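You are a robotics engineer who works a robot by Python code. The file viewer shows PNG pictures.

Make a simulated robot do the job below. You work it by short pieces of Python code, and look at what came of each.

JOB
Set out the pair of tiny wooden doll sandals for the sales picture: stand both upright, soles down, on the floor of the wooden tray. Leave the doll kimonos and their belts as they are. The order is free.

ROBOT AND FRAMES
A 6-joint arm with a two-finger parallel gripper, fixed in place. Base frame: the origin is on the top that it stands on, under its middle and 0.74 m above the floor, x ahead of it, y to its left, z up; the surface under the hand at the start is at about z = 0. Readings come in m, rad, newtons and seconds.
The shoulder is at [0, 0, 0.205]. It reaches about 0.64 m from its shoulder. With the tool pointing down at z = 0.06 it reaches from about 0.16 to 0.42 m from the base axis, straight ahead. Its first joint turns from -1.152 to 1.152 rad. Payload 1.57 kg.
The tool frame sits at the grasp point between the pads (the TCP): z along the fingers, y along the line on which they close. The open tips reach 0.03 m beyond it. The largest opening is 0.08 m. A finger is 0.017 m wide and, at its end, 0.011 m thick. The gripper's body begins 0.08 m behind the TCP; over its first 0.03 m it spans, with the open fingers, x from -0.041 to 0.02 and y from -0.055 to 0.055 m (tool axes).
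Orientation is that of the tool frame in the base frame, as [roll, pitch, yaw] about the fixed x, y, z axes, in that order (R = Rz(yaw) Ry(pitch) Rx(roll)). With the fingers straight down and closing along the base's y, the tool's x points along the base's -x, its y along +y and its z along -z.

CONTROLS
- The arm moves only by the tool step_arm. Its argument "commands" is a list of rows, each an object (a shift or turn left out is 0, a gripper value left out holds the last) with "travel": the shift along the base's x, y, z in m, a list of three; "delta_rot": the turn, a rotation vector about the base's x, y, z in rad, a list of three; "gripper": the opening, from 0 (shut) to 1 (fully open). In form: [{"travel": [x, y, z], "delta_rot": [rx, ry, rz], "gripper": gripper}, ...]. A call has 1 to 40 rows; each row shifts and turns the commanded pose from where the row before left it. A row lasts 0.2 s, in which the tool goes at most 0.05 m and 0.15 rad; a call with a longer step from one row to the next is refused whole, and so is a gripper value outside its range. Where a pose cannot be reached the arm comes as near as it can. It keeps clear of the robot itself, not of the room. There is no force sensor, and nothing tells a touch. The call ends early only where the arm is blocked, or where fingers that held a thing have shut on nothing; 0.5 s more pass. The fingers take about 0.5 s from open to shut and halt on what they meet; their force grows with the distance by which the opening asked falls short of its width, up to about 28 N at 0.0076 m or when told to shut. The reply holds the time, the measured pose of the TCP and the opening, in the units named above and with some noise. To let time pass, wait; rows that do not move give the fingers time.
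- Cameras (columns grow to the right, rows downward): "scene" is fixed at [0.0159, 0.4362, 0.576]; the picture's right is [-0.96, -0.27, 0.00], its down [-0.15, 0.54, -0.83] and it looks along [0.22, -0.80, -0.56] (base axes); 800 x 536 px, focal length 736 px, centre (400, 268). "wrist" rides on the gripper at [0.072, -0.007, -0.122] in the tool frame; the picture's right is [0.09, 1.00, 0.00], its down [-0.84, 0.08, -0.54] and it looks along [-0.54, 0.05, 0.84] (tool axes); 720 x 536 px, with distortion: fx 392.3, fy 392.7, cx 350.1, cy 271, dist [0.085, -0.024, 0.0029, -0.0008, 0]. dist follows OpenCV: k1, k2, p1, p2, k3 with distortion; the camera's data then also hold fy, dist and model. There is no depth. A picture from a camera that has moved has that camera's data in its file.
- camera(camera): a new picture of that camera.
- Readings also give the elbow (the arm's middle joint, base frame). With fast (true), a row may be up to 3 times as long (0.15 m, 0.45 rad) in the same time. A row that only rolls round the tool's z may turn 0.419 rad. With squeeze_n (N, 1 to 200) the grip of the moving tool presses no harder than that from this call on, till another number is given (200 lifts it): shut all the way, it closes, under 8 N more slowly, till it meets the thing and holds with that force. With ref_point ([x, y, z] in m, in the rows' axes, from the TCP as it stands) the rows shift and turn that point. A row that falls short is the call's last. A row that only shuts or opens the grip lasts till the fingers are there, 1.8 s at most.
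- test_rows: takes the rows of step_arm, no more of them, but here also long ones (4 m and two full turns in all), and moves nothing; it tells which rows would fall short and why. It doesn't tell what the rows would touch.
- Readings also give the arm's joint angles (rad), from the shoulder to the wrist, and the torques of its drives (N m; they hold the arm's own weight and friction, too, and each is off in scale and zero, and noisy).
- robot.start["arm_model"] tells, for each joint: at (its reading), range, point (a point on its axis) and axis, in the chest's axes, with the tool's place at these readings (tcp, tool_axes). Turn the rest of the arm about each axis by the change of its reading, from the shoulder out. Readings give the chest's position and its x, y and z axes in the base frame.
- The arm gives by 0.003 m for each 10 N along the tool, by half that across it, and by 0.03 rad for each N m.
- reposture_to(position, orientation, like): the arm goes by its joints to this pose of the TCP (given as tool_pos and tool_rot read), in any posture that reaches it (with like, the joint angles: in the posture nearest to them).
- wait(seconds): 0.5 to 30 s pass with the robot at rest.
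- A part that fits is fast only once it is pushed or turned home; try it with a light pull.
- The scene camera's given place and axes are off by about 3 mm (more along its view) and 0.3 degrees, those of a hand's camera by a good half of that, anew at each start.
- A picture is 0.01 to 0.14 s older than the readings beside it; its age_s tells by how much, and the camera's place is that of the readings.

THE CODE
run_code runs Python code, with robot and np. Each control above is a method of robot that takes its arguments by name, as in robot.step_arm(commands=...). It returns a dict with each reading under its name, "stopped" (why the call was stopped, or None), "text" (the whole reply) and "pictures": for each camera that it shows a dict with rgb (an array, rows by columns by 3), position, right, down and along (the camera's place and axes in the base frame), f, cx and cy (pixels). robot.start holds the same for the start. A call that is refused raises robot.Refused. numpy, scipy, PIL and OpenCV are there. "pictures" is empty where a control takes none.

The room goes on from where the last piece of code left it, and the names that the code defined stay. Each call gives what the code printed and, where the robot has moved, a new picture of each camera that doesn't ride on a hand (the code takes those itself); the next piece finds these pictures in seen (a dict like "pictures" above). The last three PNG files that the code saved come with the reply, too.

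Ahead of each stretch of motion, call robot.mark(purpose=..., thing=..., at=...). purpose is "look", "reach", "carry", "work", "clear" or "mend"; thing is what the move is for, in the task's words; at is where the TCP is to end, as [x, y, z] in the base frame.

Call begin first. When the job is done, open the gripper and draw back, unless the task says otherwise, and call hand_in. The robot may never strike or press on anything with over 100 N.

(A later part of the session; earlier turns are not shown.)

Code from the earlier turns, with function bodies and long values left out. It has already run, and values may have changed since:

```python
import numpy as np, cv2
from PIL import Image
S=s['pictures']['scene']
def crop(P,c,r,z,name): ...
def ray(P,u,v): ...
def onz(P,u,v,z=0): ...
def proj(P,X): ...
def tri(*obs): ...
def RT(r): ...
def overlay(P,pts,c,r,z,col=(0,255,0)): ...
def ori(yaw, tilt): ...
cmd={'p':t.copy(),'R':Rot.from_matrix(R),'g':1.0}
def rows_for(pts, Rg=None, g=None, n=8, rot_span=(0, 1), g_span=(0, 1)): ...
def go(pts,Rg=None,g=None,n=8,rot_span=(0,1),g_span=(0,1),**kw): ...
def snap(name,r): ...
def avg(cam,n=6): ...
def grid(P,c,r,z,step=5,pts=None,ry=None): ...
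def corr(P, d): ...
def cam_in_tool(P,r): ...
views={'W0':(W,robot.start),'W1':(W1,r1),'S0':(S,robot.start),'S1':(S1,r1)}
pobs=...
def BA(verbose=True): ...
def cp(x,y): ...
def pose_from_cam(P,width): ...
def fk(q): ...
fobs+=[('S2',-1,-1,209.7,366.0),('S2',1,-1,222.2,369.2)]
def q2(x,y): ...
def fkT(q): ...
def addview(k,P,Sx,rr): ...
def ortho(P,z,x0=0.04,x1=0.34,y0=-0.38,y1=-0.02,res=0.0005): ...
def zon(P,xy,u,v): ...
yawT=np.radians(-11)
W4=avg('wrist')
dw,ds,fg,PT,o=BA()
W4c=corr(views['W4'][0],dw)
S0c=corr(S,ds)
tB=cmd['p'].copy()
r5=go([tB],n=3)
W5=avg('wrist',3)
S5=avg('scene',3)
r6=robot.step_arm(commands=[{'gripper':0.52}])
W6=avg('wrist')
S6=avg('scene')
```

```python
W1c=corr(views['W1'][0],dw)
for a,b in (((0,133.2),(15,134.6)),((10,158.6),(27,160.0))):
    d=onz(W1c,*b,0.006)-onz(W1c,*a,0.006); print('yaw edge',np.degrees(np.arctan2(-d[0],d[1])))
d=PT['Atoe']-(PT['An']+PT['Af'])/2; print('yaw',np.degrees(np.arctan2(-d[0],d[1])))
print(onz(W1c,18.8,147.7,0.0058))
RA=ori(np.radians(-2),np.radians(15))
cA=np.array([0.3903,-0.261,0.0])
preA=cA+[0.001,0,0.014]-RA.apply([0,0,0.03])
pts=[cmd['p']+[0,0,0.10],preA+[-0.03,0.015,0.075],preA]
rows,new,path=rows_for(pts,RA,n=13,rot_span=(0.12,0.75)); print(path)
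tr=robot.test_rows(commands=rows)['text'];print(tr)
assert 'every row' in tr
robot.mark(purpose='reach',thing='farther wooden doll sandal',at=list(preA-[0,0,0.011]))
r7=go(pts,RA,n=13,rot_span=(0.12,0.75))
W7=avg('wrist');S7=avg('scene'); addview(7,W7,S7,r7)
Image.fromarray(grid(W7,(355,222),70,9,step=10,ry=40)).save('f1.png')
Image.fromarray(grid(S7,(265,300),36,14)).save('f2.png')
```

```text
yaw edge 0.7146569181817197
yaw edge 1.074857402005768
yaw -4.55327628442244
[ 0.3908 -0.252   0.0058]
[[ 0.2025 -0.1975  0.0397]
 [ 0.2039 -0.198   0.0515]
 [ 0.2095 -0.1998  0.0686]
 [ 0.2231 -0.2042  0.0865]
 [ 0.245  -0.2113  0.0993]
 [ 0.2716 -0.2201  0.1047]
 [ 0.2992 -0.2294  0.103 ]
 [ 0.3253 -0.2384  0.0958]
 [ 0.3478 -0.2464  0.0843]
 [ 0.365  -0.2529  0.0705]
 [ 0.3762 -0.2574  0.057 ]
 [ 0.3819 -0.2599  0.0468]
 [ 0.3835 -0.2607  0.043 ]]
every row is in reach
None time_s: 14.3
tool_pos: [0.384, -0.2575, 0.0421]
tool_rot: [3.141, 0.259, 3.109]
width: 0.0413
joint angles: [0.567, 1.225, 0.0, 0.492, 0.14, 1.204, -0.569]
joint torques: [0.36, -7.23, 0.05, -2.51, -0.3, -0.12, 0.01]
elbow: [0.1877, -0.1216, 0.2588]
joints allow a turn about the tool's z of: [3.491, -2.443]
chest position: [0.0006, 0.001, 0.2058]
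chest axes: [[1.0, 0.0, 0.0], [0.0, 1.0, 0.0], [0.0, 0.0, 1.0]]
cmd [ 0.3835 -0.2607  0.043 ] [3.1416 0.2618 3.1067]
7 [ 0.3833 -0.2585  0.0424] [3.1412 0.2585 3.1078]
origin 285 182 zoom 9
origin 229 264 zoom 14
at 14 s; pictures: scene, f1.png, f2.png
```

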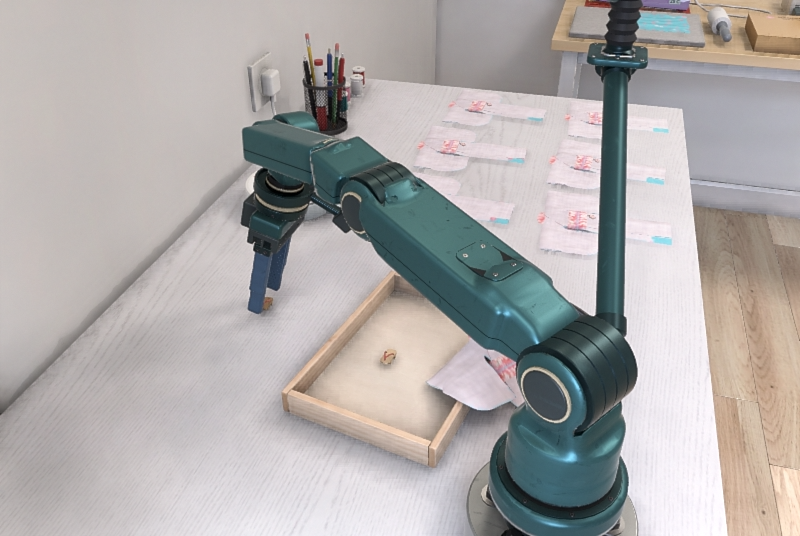

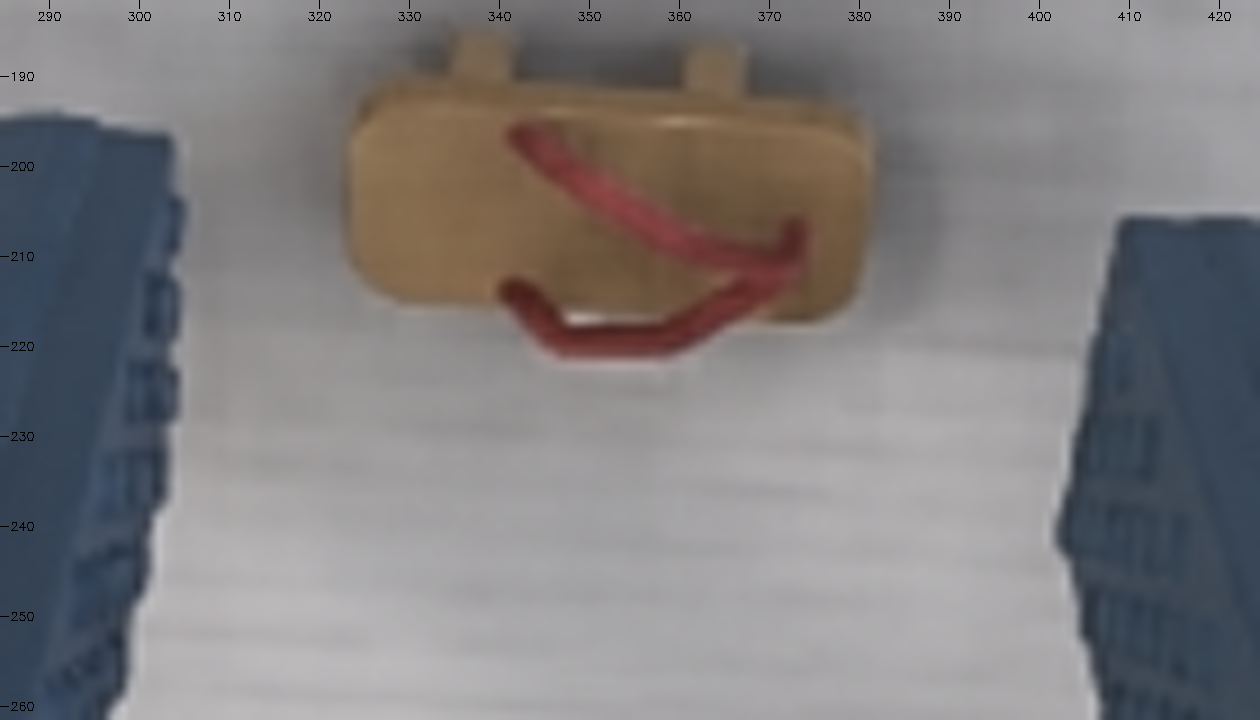

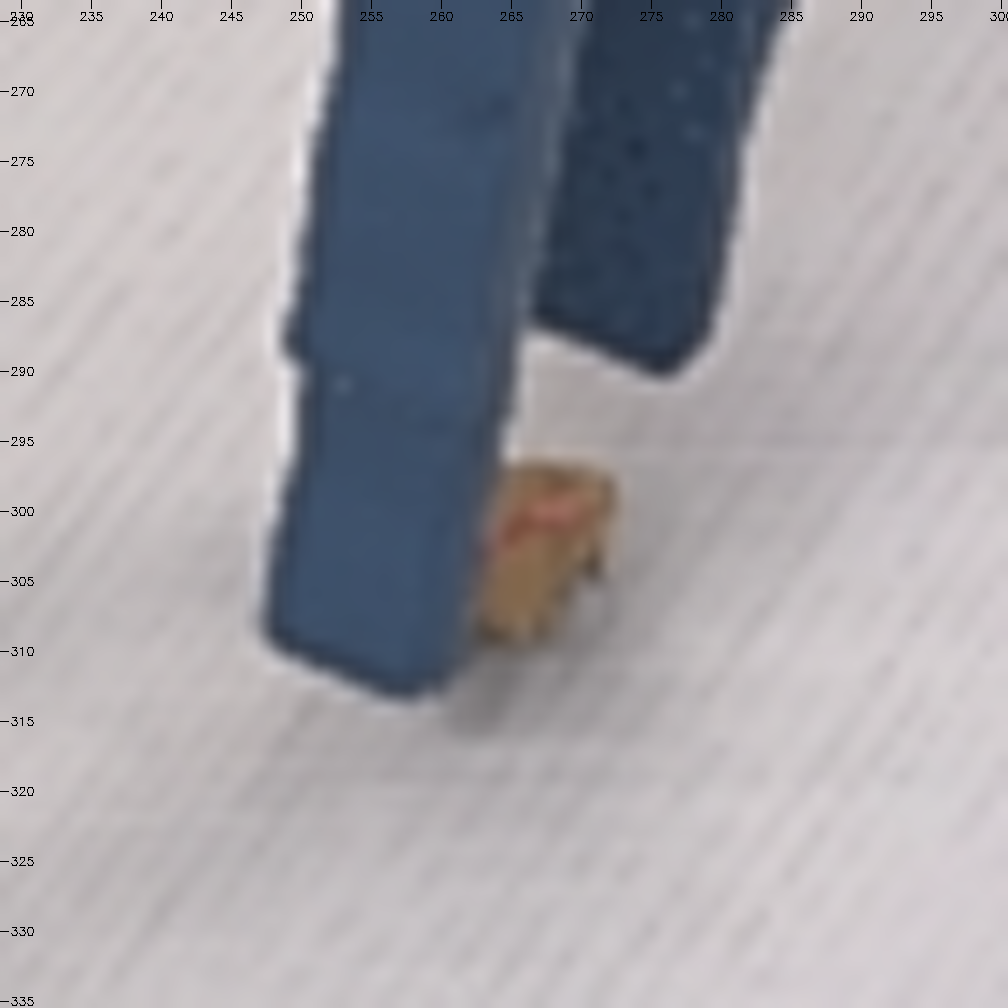

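```python
pobs['Atoe'].append(('W7',*q2(795,226)));pobs['An'].append(('W7',*q2(522,134)));pobs['Af'].append(('W7',*q2(513,291)))
fobs+=[('S7',-1,-1,265.7,286.3),('S7',1,-1,276.5,290.8),('S6',-1,-1,390.7,345.2),('S6',1,-1,402.3,349.7)]
dw,ds,fg,PT,o=BA()
W7c=corr(views['W7'][0],dw); ztA=np.mean([PT[k][2] for k in('Atoe','An','Af')])
R7,t7=RT(views['W7'][1]); tip7=t7+R7@[0,0,0.03+fg[2]]; print('tip',tip7)
cA=onz(W7c,*q2(611,215),ztA); print('centre',cA)
print('len',onz(W7c,*q2(873,228),ztA)-onz(W7c,*q2(347,202),ztA))
W2c=corr(views['W2'][0],dw); zt=np.mean([PT[k][2] for k in('Btoe','Bn','Bf')]); print('lenB',onz(W2c,*q2(924,313),zt)-onz(W2c,*q2(397,273),zt),zt)
for a,b in (((430,104),(800,126)),((420,305),(800,323))):
    d=onz(W7c,*q2(*b),ztA)-onz(W7c,*q2(*a),ztA); print('yaw edge',np.degrees(np.arctan2(-d[0],d[1])))
R3,t3=RT(views['W3'][1]); print('B grasp tip',t3+R3@[0,0,0.03+fg[2]])
```

```text
cost 21.375885453662285 n 141 max 2.399279250771201
dw [-0.0016  0.      0.0024 -0.0007 -0.0025  0.0012] [0.0002 0.0005 0.0008 0.0008 0.0007 0.0012]
ds [-0.0009 -0.001  -0.0006  0.003   0.0012 -0.0045] [0.0017 0.0018 0.0015 0.002  0.002  0.0015]
fg [ 0.0001  0.0007 -0.0001] [0.0001 0.0002 0.0008]
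Btoe [ 0.3906 -0.0913  0.0047] [0.0005 0.0002 0.0011]
Bn [ 0.386  -0.1046  0.0047] [0.0004 0.0002 0.001 ]
Bf [ 0.3955 -0.1046  0.0042] [0.0004 0.0002 0.001 ]
Atoe [ 0.3904 -0.2512  0.0054] [0.0004 0.0002 0.0009]
An [ 0.3853 -0.2643  0.006 ] [0.0007 0.0002 0.0011]
Af [ 0.3951 -0.2644  0.0055] [0.0007 0.0002 0.0011]
Bt1 [ 0.3859 -0.1066 -0.0038] [0.0005 0.0002 0.0012]
Bt2 [ 0.3854 -0.0955 -0.0027] [0.0005 0.0002 0.0011]
Tfar_top [ 0.2379 -0.3351  0.0282] [0.0006 0.0007 0.001 ]
Tfar_floor [ 0.2375 -0.3344  0.0047] [0.0006 0.0007 0.0012]
Tnear_top [ 0.2846 -0.0966  0.028 ] [0.0005 0.0003 0.0009]
Tnear_out [ 0.2866 -0.0894  0.0267] [0.0005 0.0004 0.0011]
Tnear_floor [ 0.2848 -0.0971  0.0036] [0.0008 0.0005 0.0012]
tip [ 0.391  -0.2587  0.0134]
centre [ 0.39   -0.26    0.0056]
len [-0.0003  0.0251  0.    ]
lenB [-0.0002  0.0251  0.    ] 0.004542820617037217
yaw edge -0.02345453853802234
yaw edge 0.7565270048239523
B grasp tip [ 0.3897 -0.0983  0.0011]
at 14 s; pictures: none, as the robot has not moved
```

```python
RA=ori(np.radians(0.3),np.radians(15))
gA=np.array([0.391,-0.2606,0.0025])-RA.apply([0,0,0.03])
robot.mark(purpose='reach',thing='farther wooden doll sandal',at=list(gA))
rows,new,_=rows_for([gA],RA,n=4)
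rows+=[{},{'gripper':0.0}]
print(robot.test_rows(commands=rows)['text'])
r8=robot.step_arm(commands=rows,squeeze_n=6); cmd.update(new); cmd['g']=0.0
print(r8['stopped'],r8['text'],cmd['p'])
W8=avg('wrist');S8=avg('scene'); addview(8,W8,S8,r8)
Image.fromarray(grid(W8,(355,222),70,9,step=10,ry=40)).save('f1.png')
Image.fromarray(np.hstack([grid(S8,(265,300),25,14),grid(S8,(388,357),25,14)])).save('f2.png')
```

```text
every row is in reach
None time_s: 17.0
tool_pos: [0.3847, -0.2594, 0.0308]
tool_rot: [3.141, 0.26, -3.138]
width: 0.0243
joint angles: [0.572, 1.264, 0.0, 0.466, 0.152, 1.197, -0.616]
joint torques: [0.03, -7.78, 0.12, -2.29, -0.3, -0.12, 0.01]
elbow: [0.1878, -0.122, 0.2504]
joints allow a turn about the tool's z of: [3.491, -2.269]
chest position: [0.0006, 0.001, 0.2058]
chest axes: [[1.0, 0.0, 0.0], [0.0, 1.0, 0.0], [0.0, 0.0, 1.0]] [ 0.3832 -0.2606  0.0315]
8 [ 0.3838 -0.2587  0.0308] [ 3.1401  0.2596 -3.1381]
origin 285 182 zoom 9
origin 240 275 zoom 14
origin 363 332 zoom 14
at 17 s; pictures: scene, f1.png, f2.png
```

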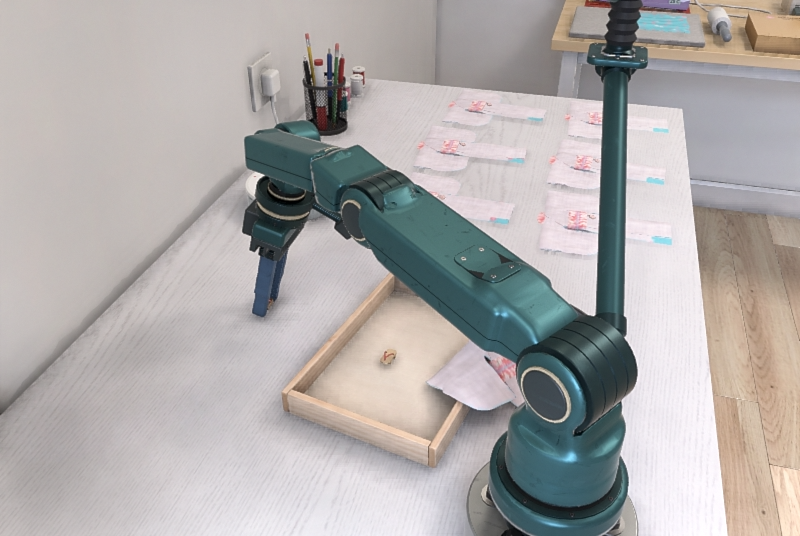

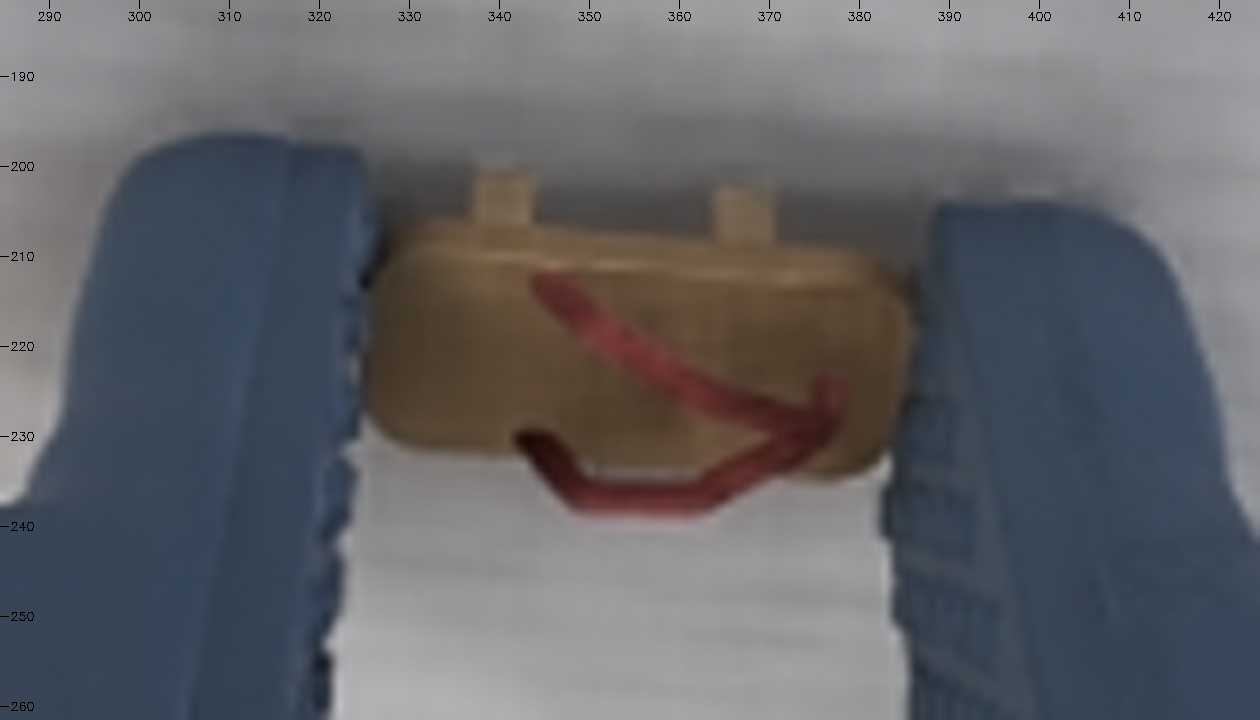

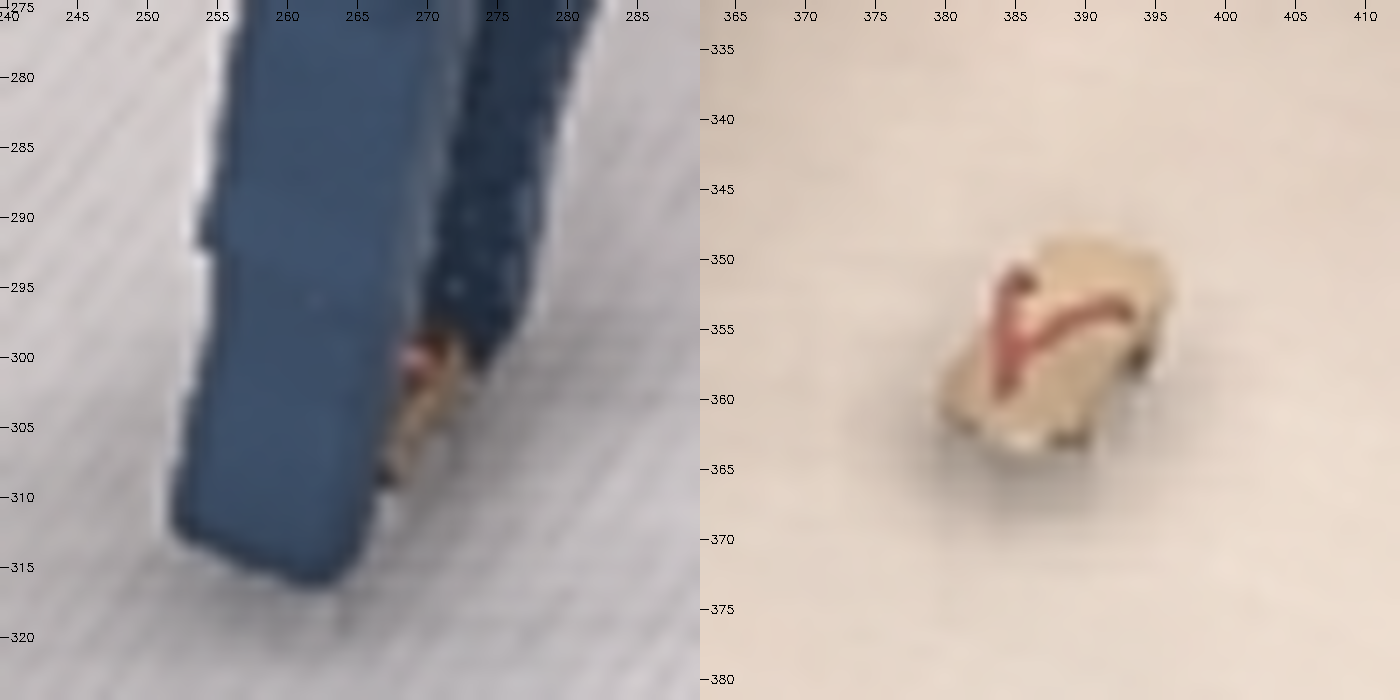

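```python
W6c=corr(views['W6'][0],dw)
Bpos=onz(W6c,285+495/7-0.5,187+(750-490)/7-0.5,0.0092); print('B in tray',Bpos)
ex=np.array([np.cos(yawT),np.sin(yawT),0])
RAp=ori(yawT,np.radians(15))
tA=Bpos+ex*(0.022+0.001)-RAp.apply([0,0,0.03])+[0,-0.0005,0]; tA[2]=0.0343
pts=[cmd['p']+[-0.012,0.006,0.085],tA+[0,0,0.115],tA]
rows,new,path=rows_for(pts,RAp,n=14,rot_span=(0.15,0.8))
# let the last few millimetres run out slowly
last=np.array(rows[-1]['travel']); rows=rows[:-1]+[{'travel':list(last*0.7)},{'travel':list(last*0.3)}]
print(path)
tr=robot.test_rows(commands=rows)['text'];print(tr); assert 'every row' in tr
robot.mark(purpose='carry',thing='farther wooden doll sandal',at=list(tA))
r9=robot.step_arm(commands=rows); cmd.update(new); print(r9['stopped'],r9['text'])
W9=avg('wrist');S9=avg('scene'); addview(9,W9,S9,r9)
Image.fromarray(grid(W9,(355,200),70,8,step=10,ry=60)).save('f1.png')
Image.fromarray(grid(S9,(378,352),36,14)).save('f2.png')
```

```text
B in tray [ 0.2053 -0.1966  0.0092]
[[ 0.3826 -0.2603  0.0351]
 [ 0.38   -0.2592  0.0451]
 [ 0.3735 -0.2566  0.0595]
 [ 0.3616 -0.252   0.0755]
 [ 0.3443 -0.2455  0.0903]
 [ 0.3223 -0.2373  0.1017]
 [ 0.2976 -0.2282  0.1078]
 [ 0.2722 -0.2189  0.1071]
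 [ 0.2493 -0.2106  0.0982]
 [ 0.2329 -0.2046  0.0822]
 [ 0.2243 -0.2015  0.064 ]
 [ 0.2211 -0.2003  0.0484]
 [ 0.2203 -0.2001  0.038 ]
 [ 0.2202 -0.2     0.0343]]
every row is in reach
None time_s: 20.3
tool_pos: [0.2224, -0.1998, 0.034]
tool_rot: [-3.141, 0.26, 2.953]
width: 0.0243
joint angles: [0.695, 0.497, 0.0, 2.026, 0.319, 0.408, -0.785]
joint torques: [-0.58, -4.59, -0.1, -1.11, -0.19, -0.03, 0.06]
elbow: [0.0994, -0.083, 0.393]
joints allow a turn about the tool's z of: [3.84, -2.094]
chest position: [0.0006, 0.001, 0.2058]
chest axes: [[1.0, 0.0, 0.0], [0.0, 1.0, 0.0], [0.0, 0.0, 1.0]]
9 [ 0.2213 -0.1998  0.0352] [-3.1416  0.2602  2.9517]
origin 285 140 zoom 8
origin 342 316 zoom 14
at 20 s; pictures: scene, f1.png, f2.png
```

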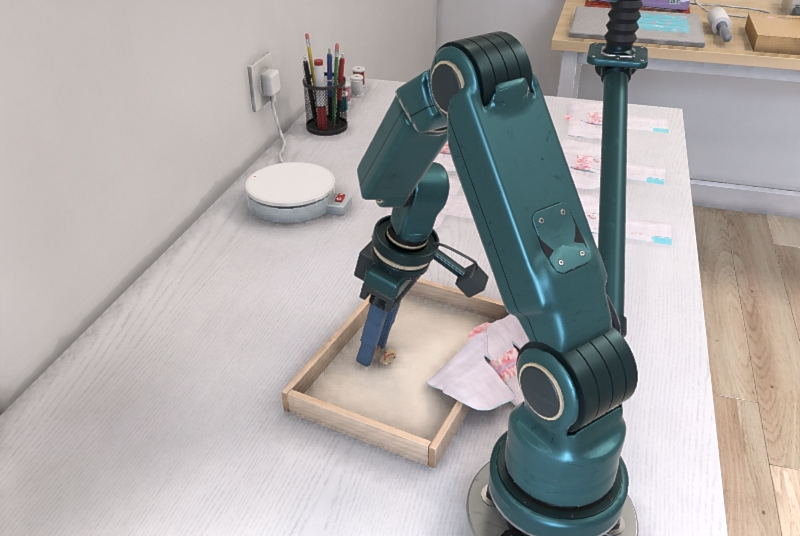

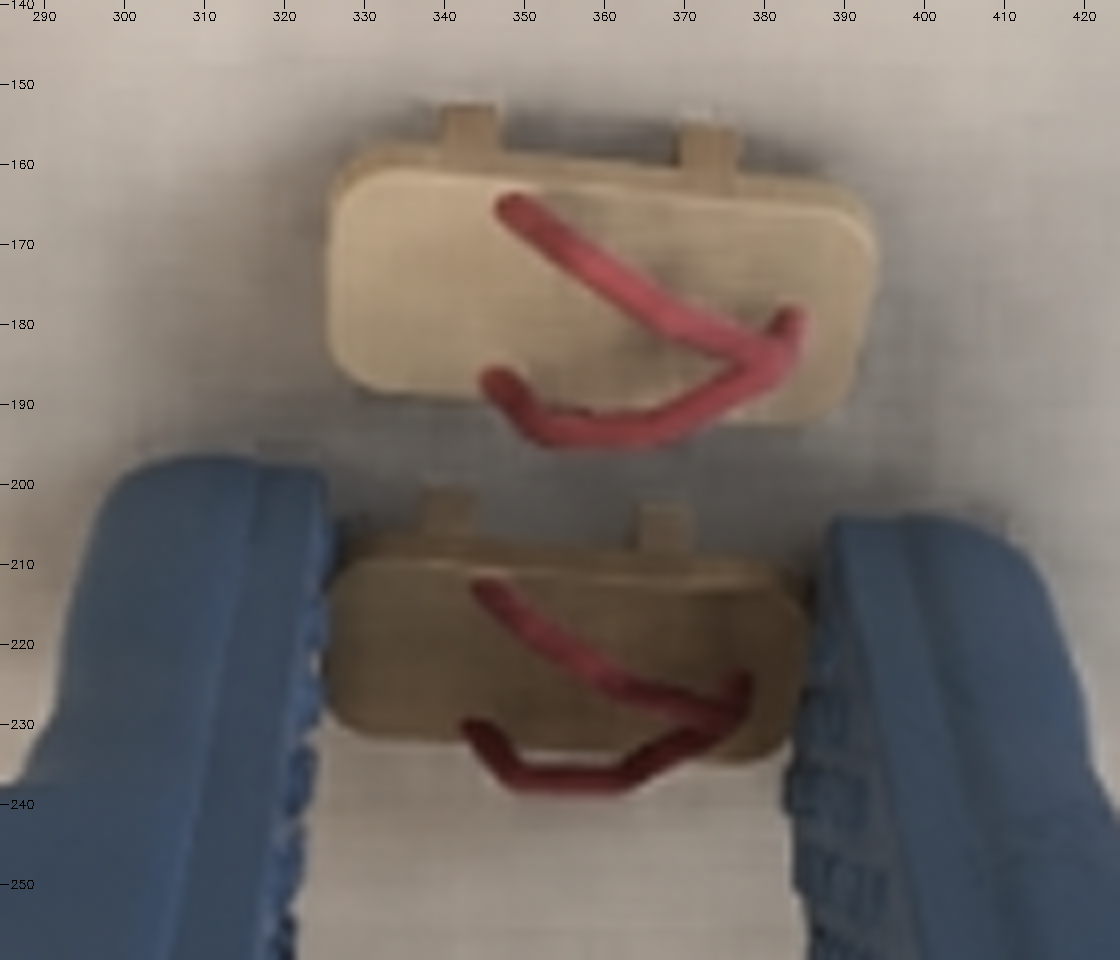

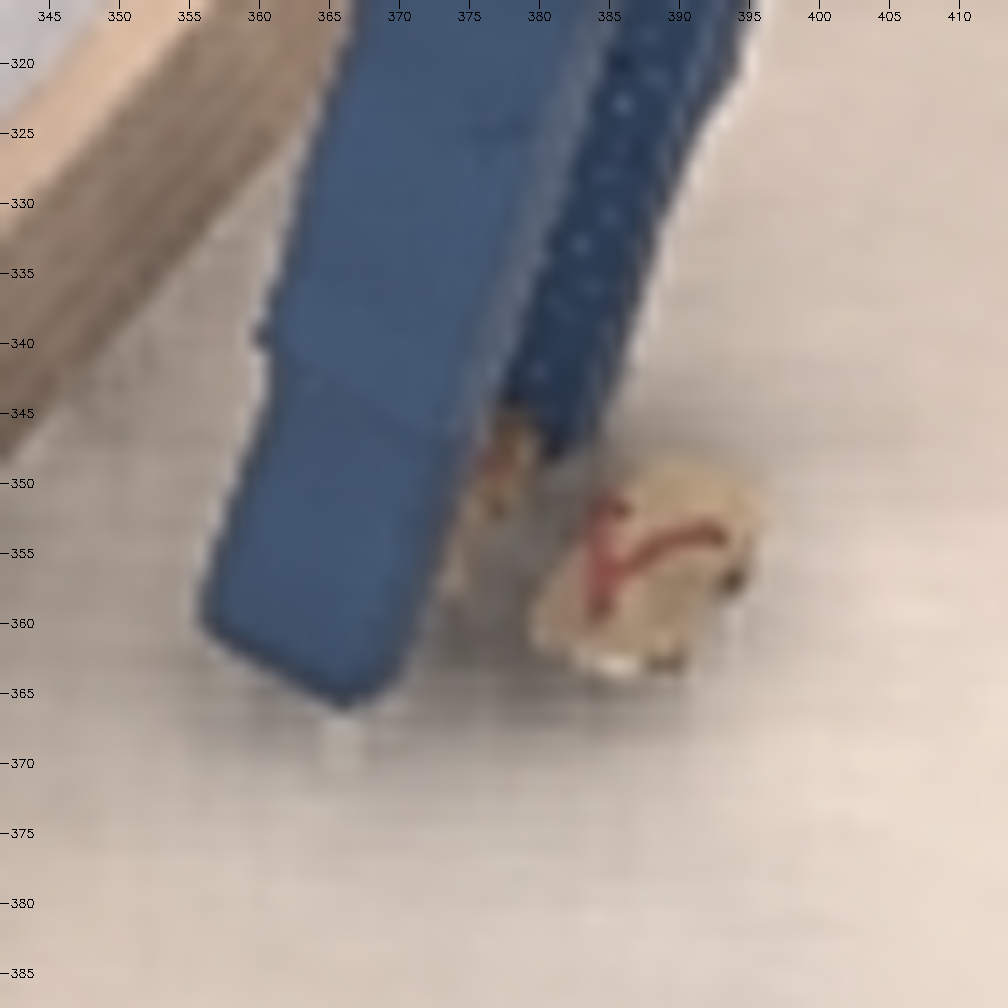

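```python
up=cmd['p']+[0,0,0.125]
robot.mark(purpose='clear',thing='farther wooden doll sandal',at=list(up))
cmd['g']=0.52
rows,new,_=rows_for([up],g=1.0,n=7,g_span=(0.15,0.8))
rows=[{'gripper':0.52}]+rows
tr=robot.test_rows(commands=rows)['text']; assert 'every row' in tr,tr
r10=robot.step_arm(commands=rows); cmd.update(new); print(r10['stopped'],r10['text'])
W10=avg('wrist');S10=avg('scene'); addview(10,W10,S10,r10)
Image.fromarray(W10['rgb']).save('w.png')
c=proj(corr(views['W10'][0],dw),[0.216,-0.199,0.009])[0]
Image.fromarray(np.hstack([grid(W10,c,36,10,step=10),grid(S10,(380,353),24,15)])).save('f2.png')
Image.fromarray(np.hstack([crop(S,(410,340),140,2.5,None),crop(S10,(410,340),140,2.5,None)])).save('cmp.png')
```

```text
None time_s: 22.7
tool_pos: [0.22, -0.1986, 0.1591]
tool_rot: [-3.14, 0.261, 2.953]
width: 0.0802
joint angles: [0.688, 0.175, 0.0, 1.791, 0.152, 0.951, -0.574]
joint torques: [-0.36, -4.39, -0.09, -2.48, -0.35, -0.05, 0.08]
elbow: [0.0481, -0.0391, 0.4257]
joints allow a turn about the tool's z of: [3.491, -2.443]
chest position: [0.0006, 0.001, 0.2058]
chest axes: [[1.0, 0.0, 0.0], [0.0, 1.0, 0.0], [0.0, 0.0, 1.0]]
10 [ 0.2201 -0.1985  0.1591] [-3.1415  0.2605  2.9532]
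origin 322 34 zoom 10
origin 356 329 zoom 15
at 23 s; pictures: scene, w.png, f2.png, cmp.png
```

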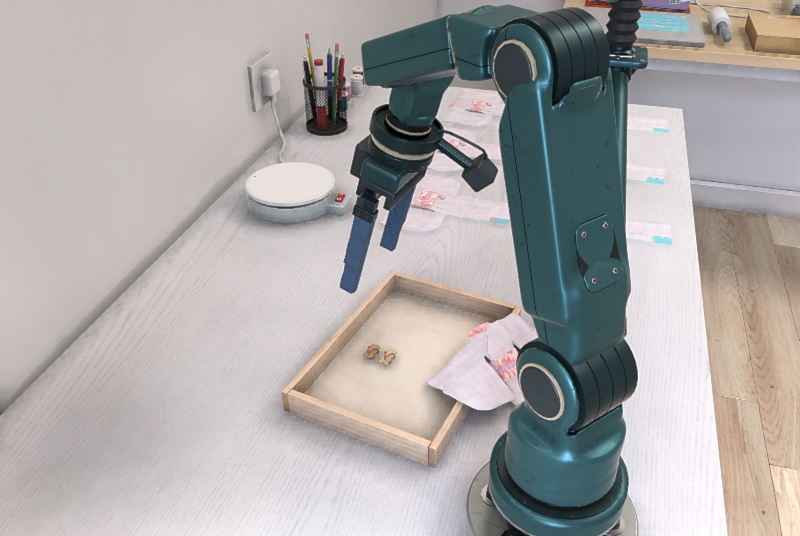

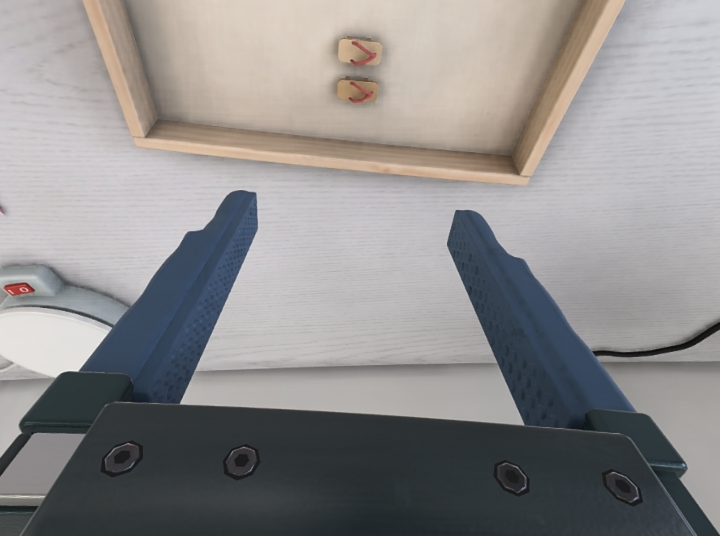

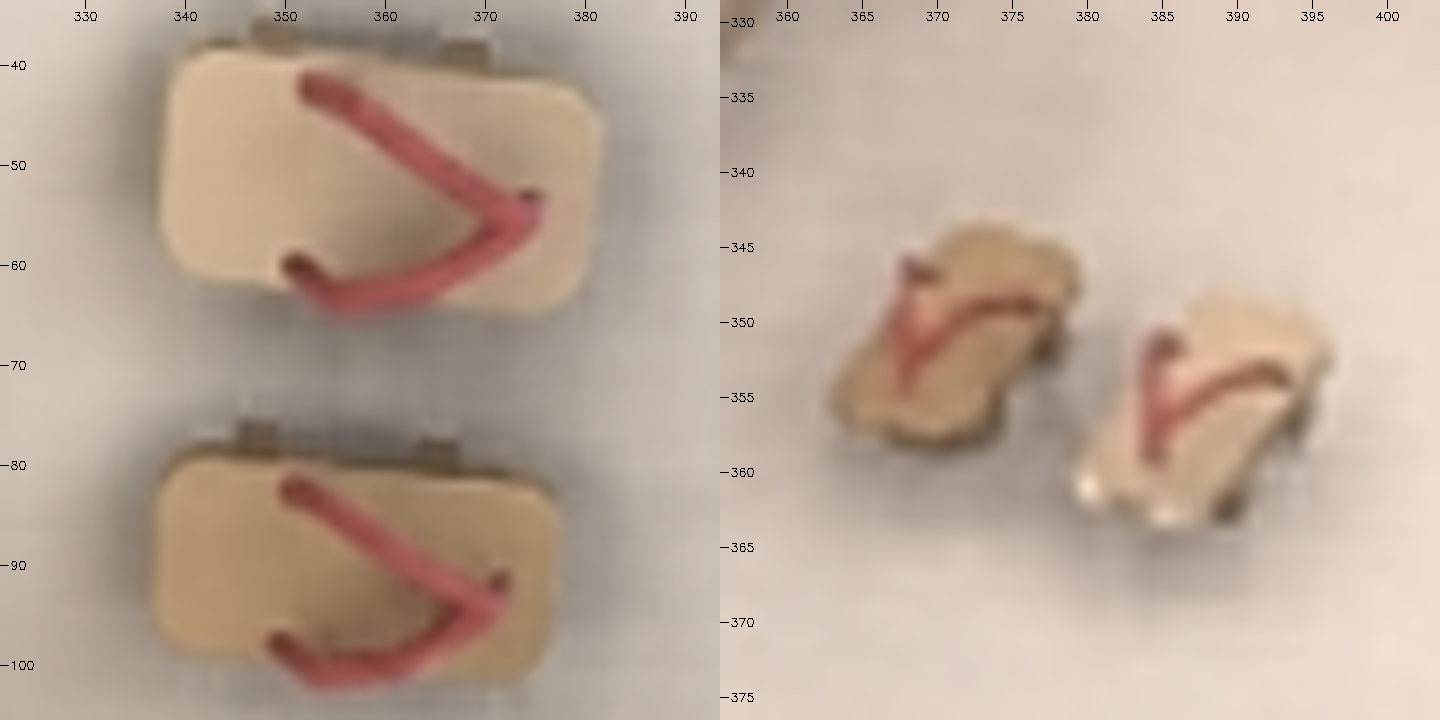

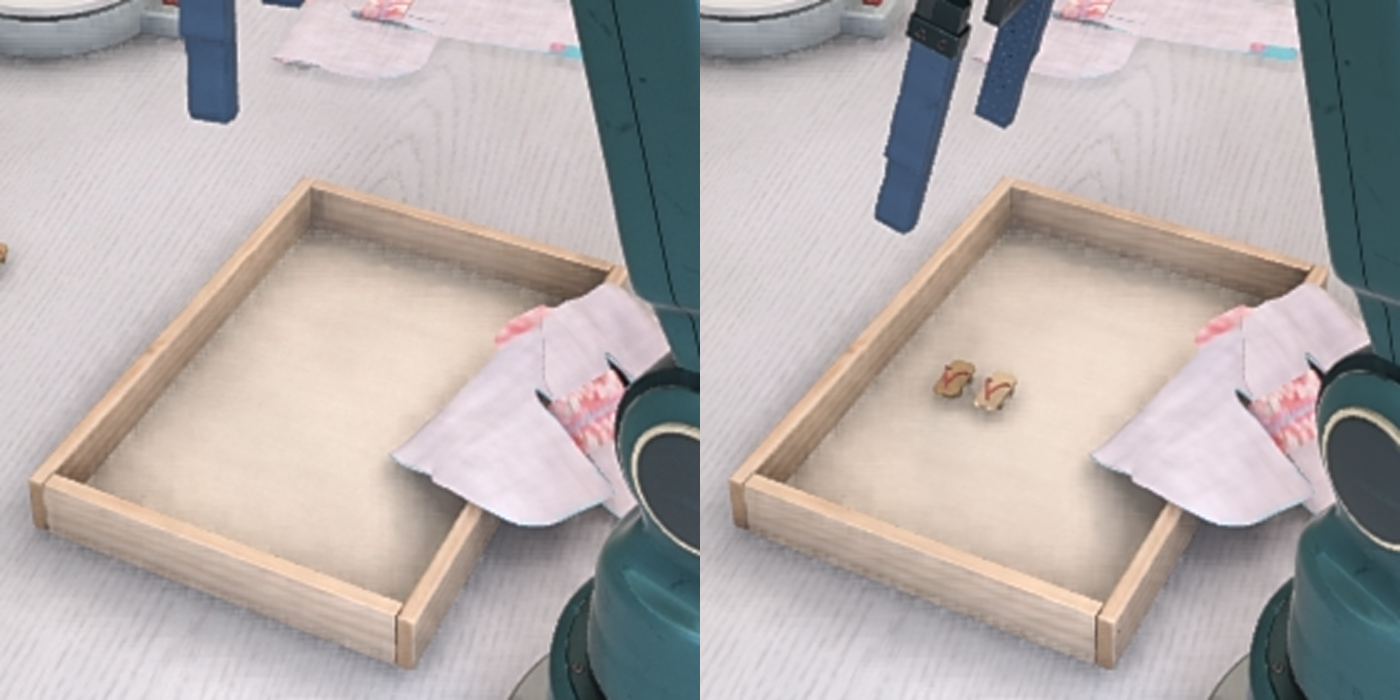

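Request:
hand_in()

```text
Handed in.
```

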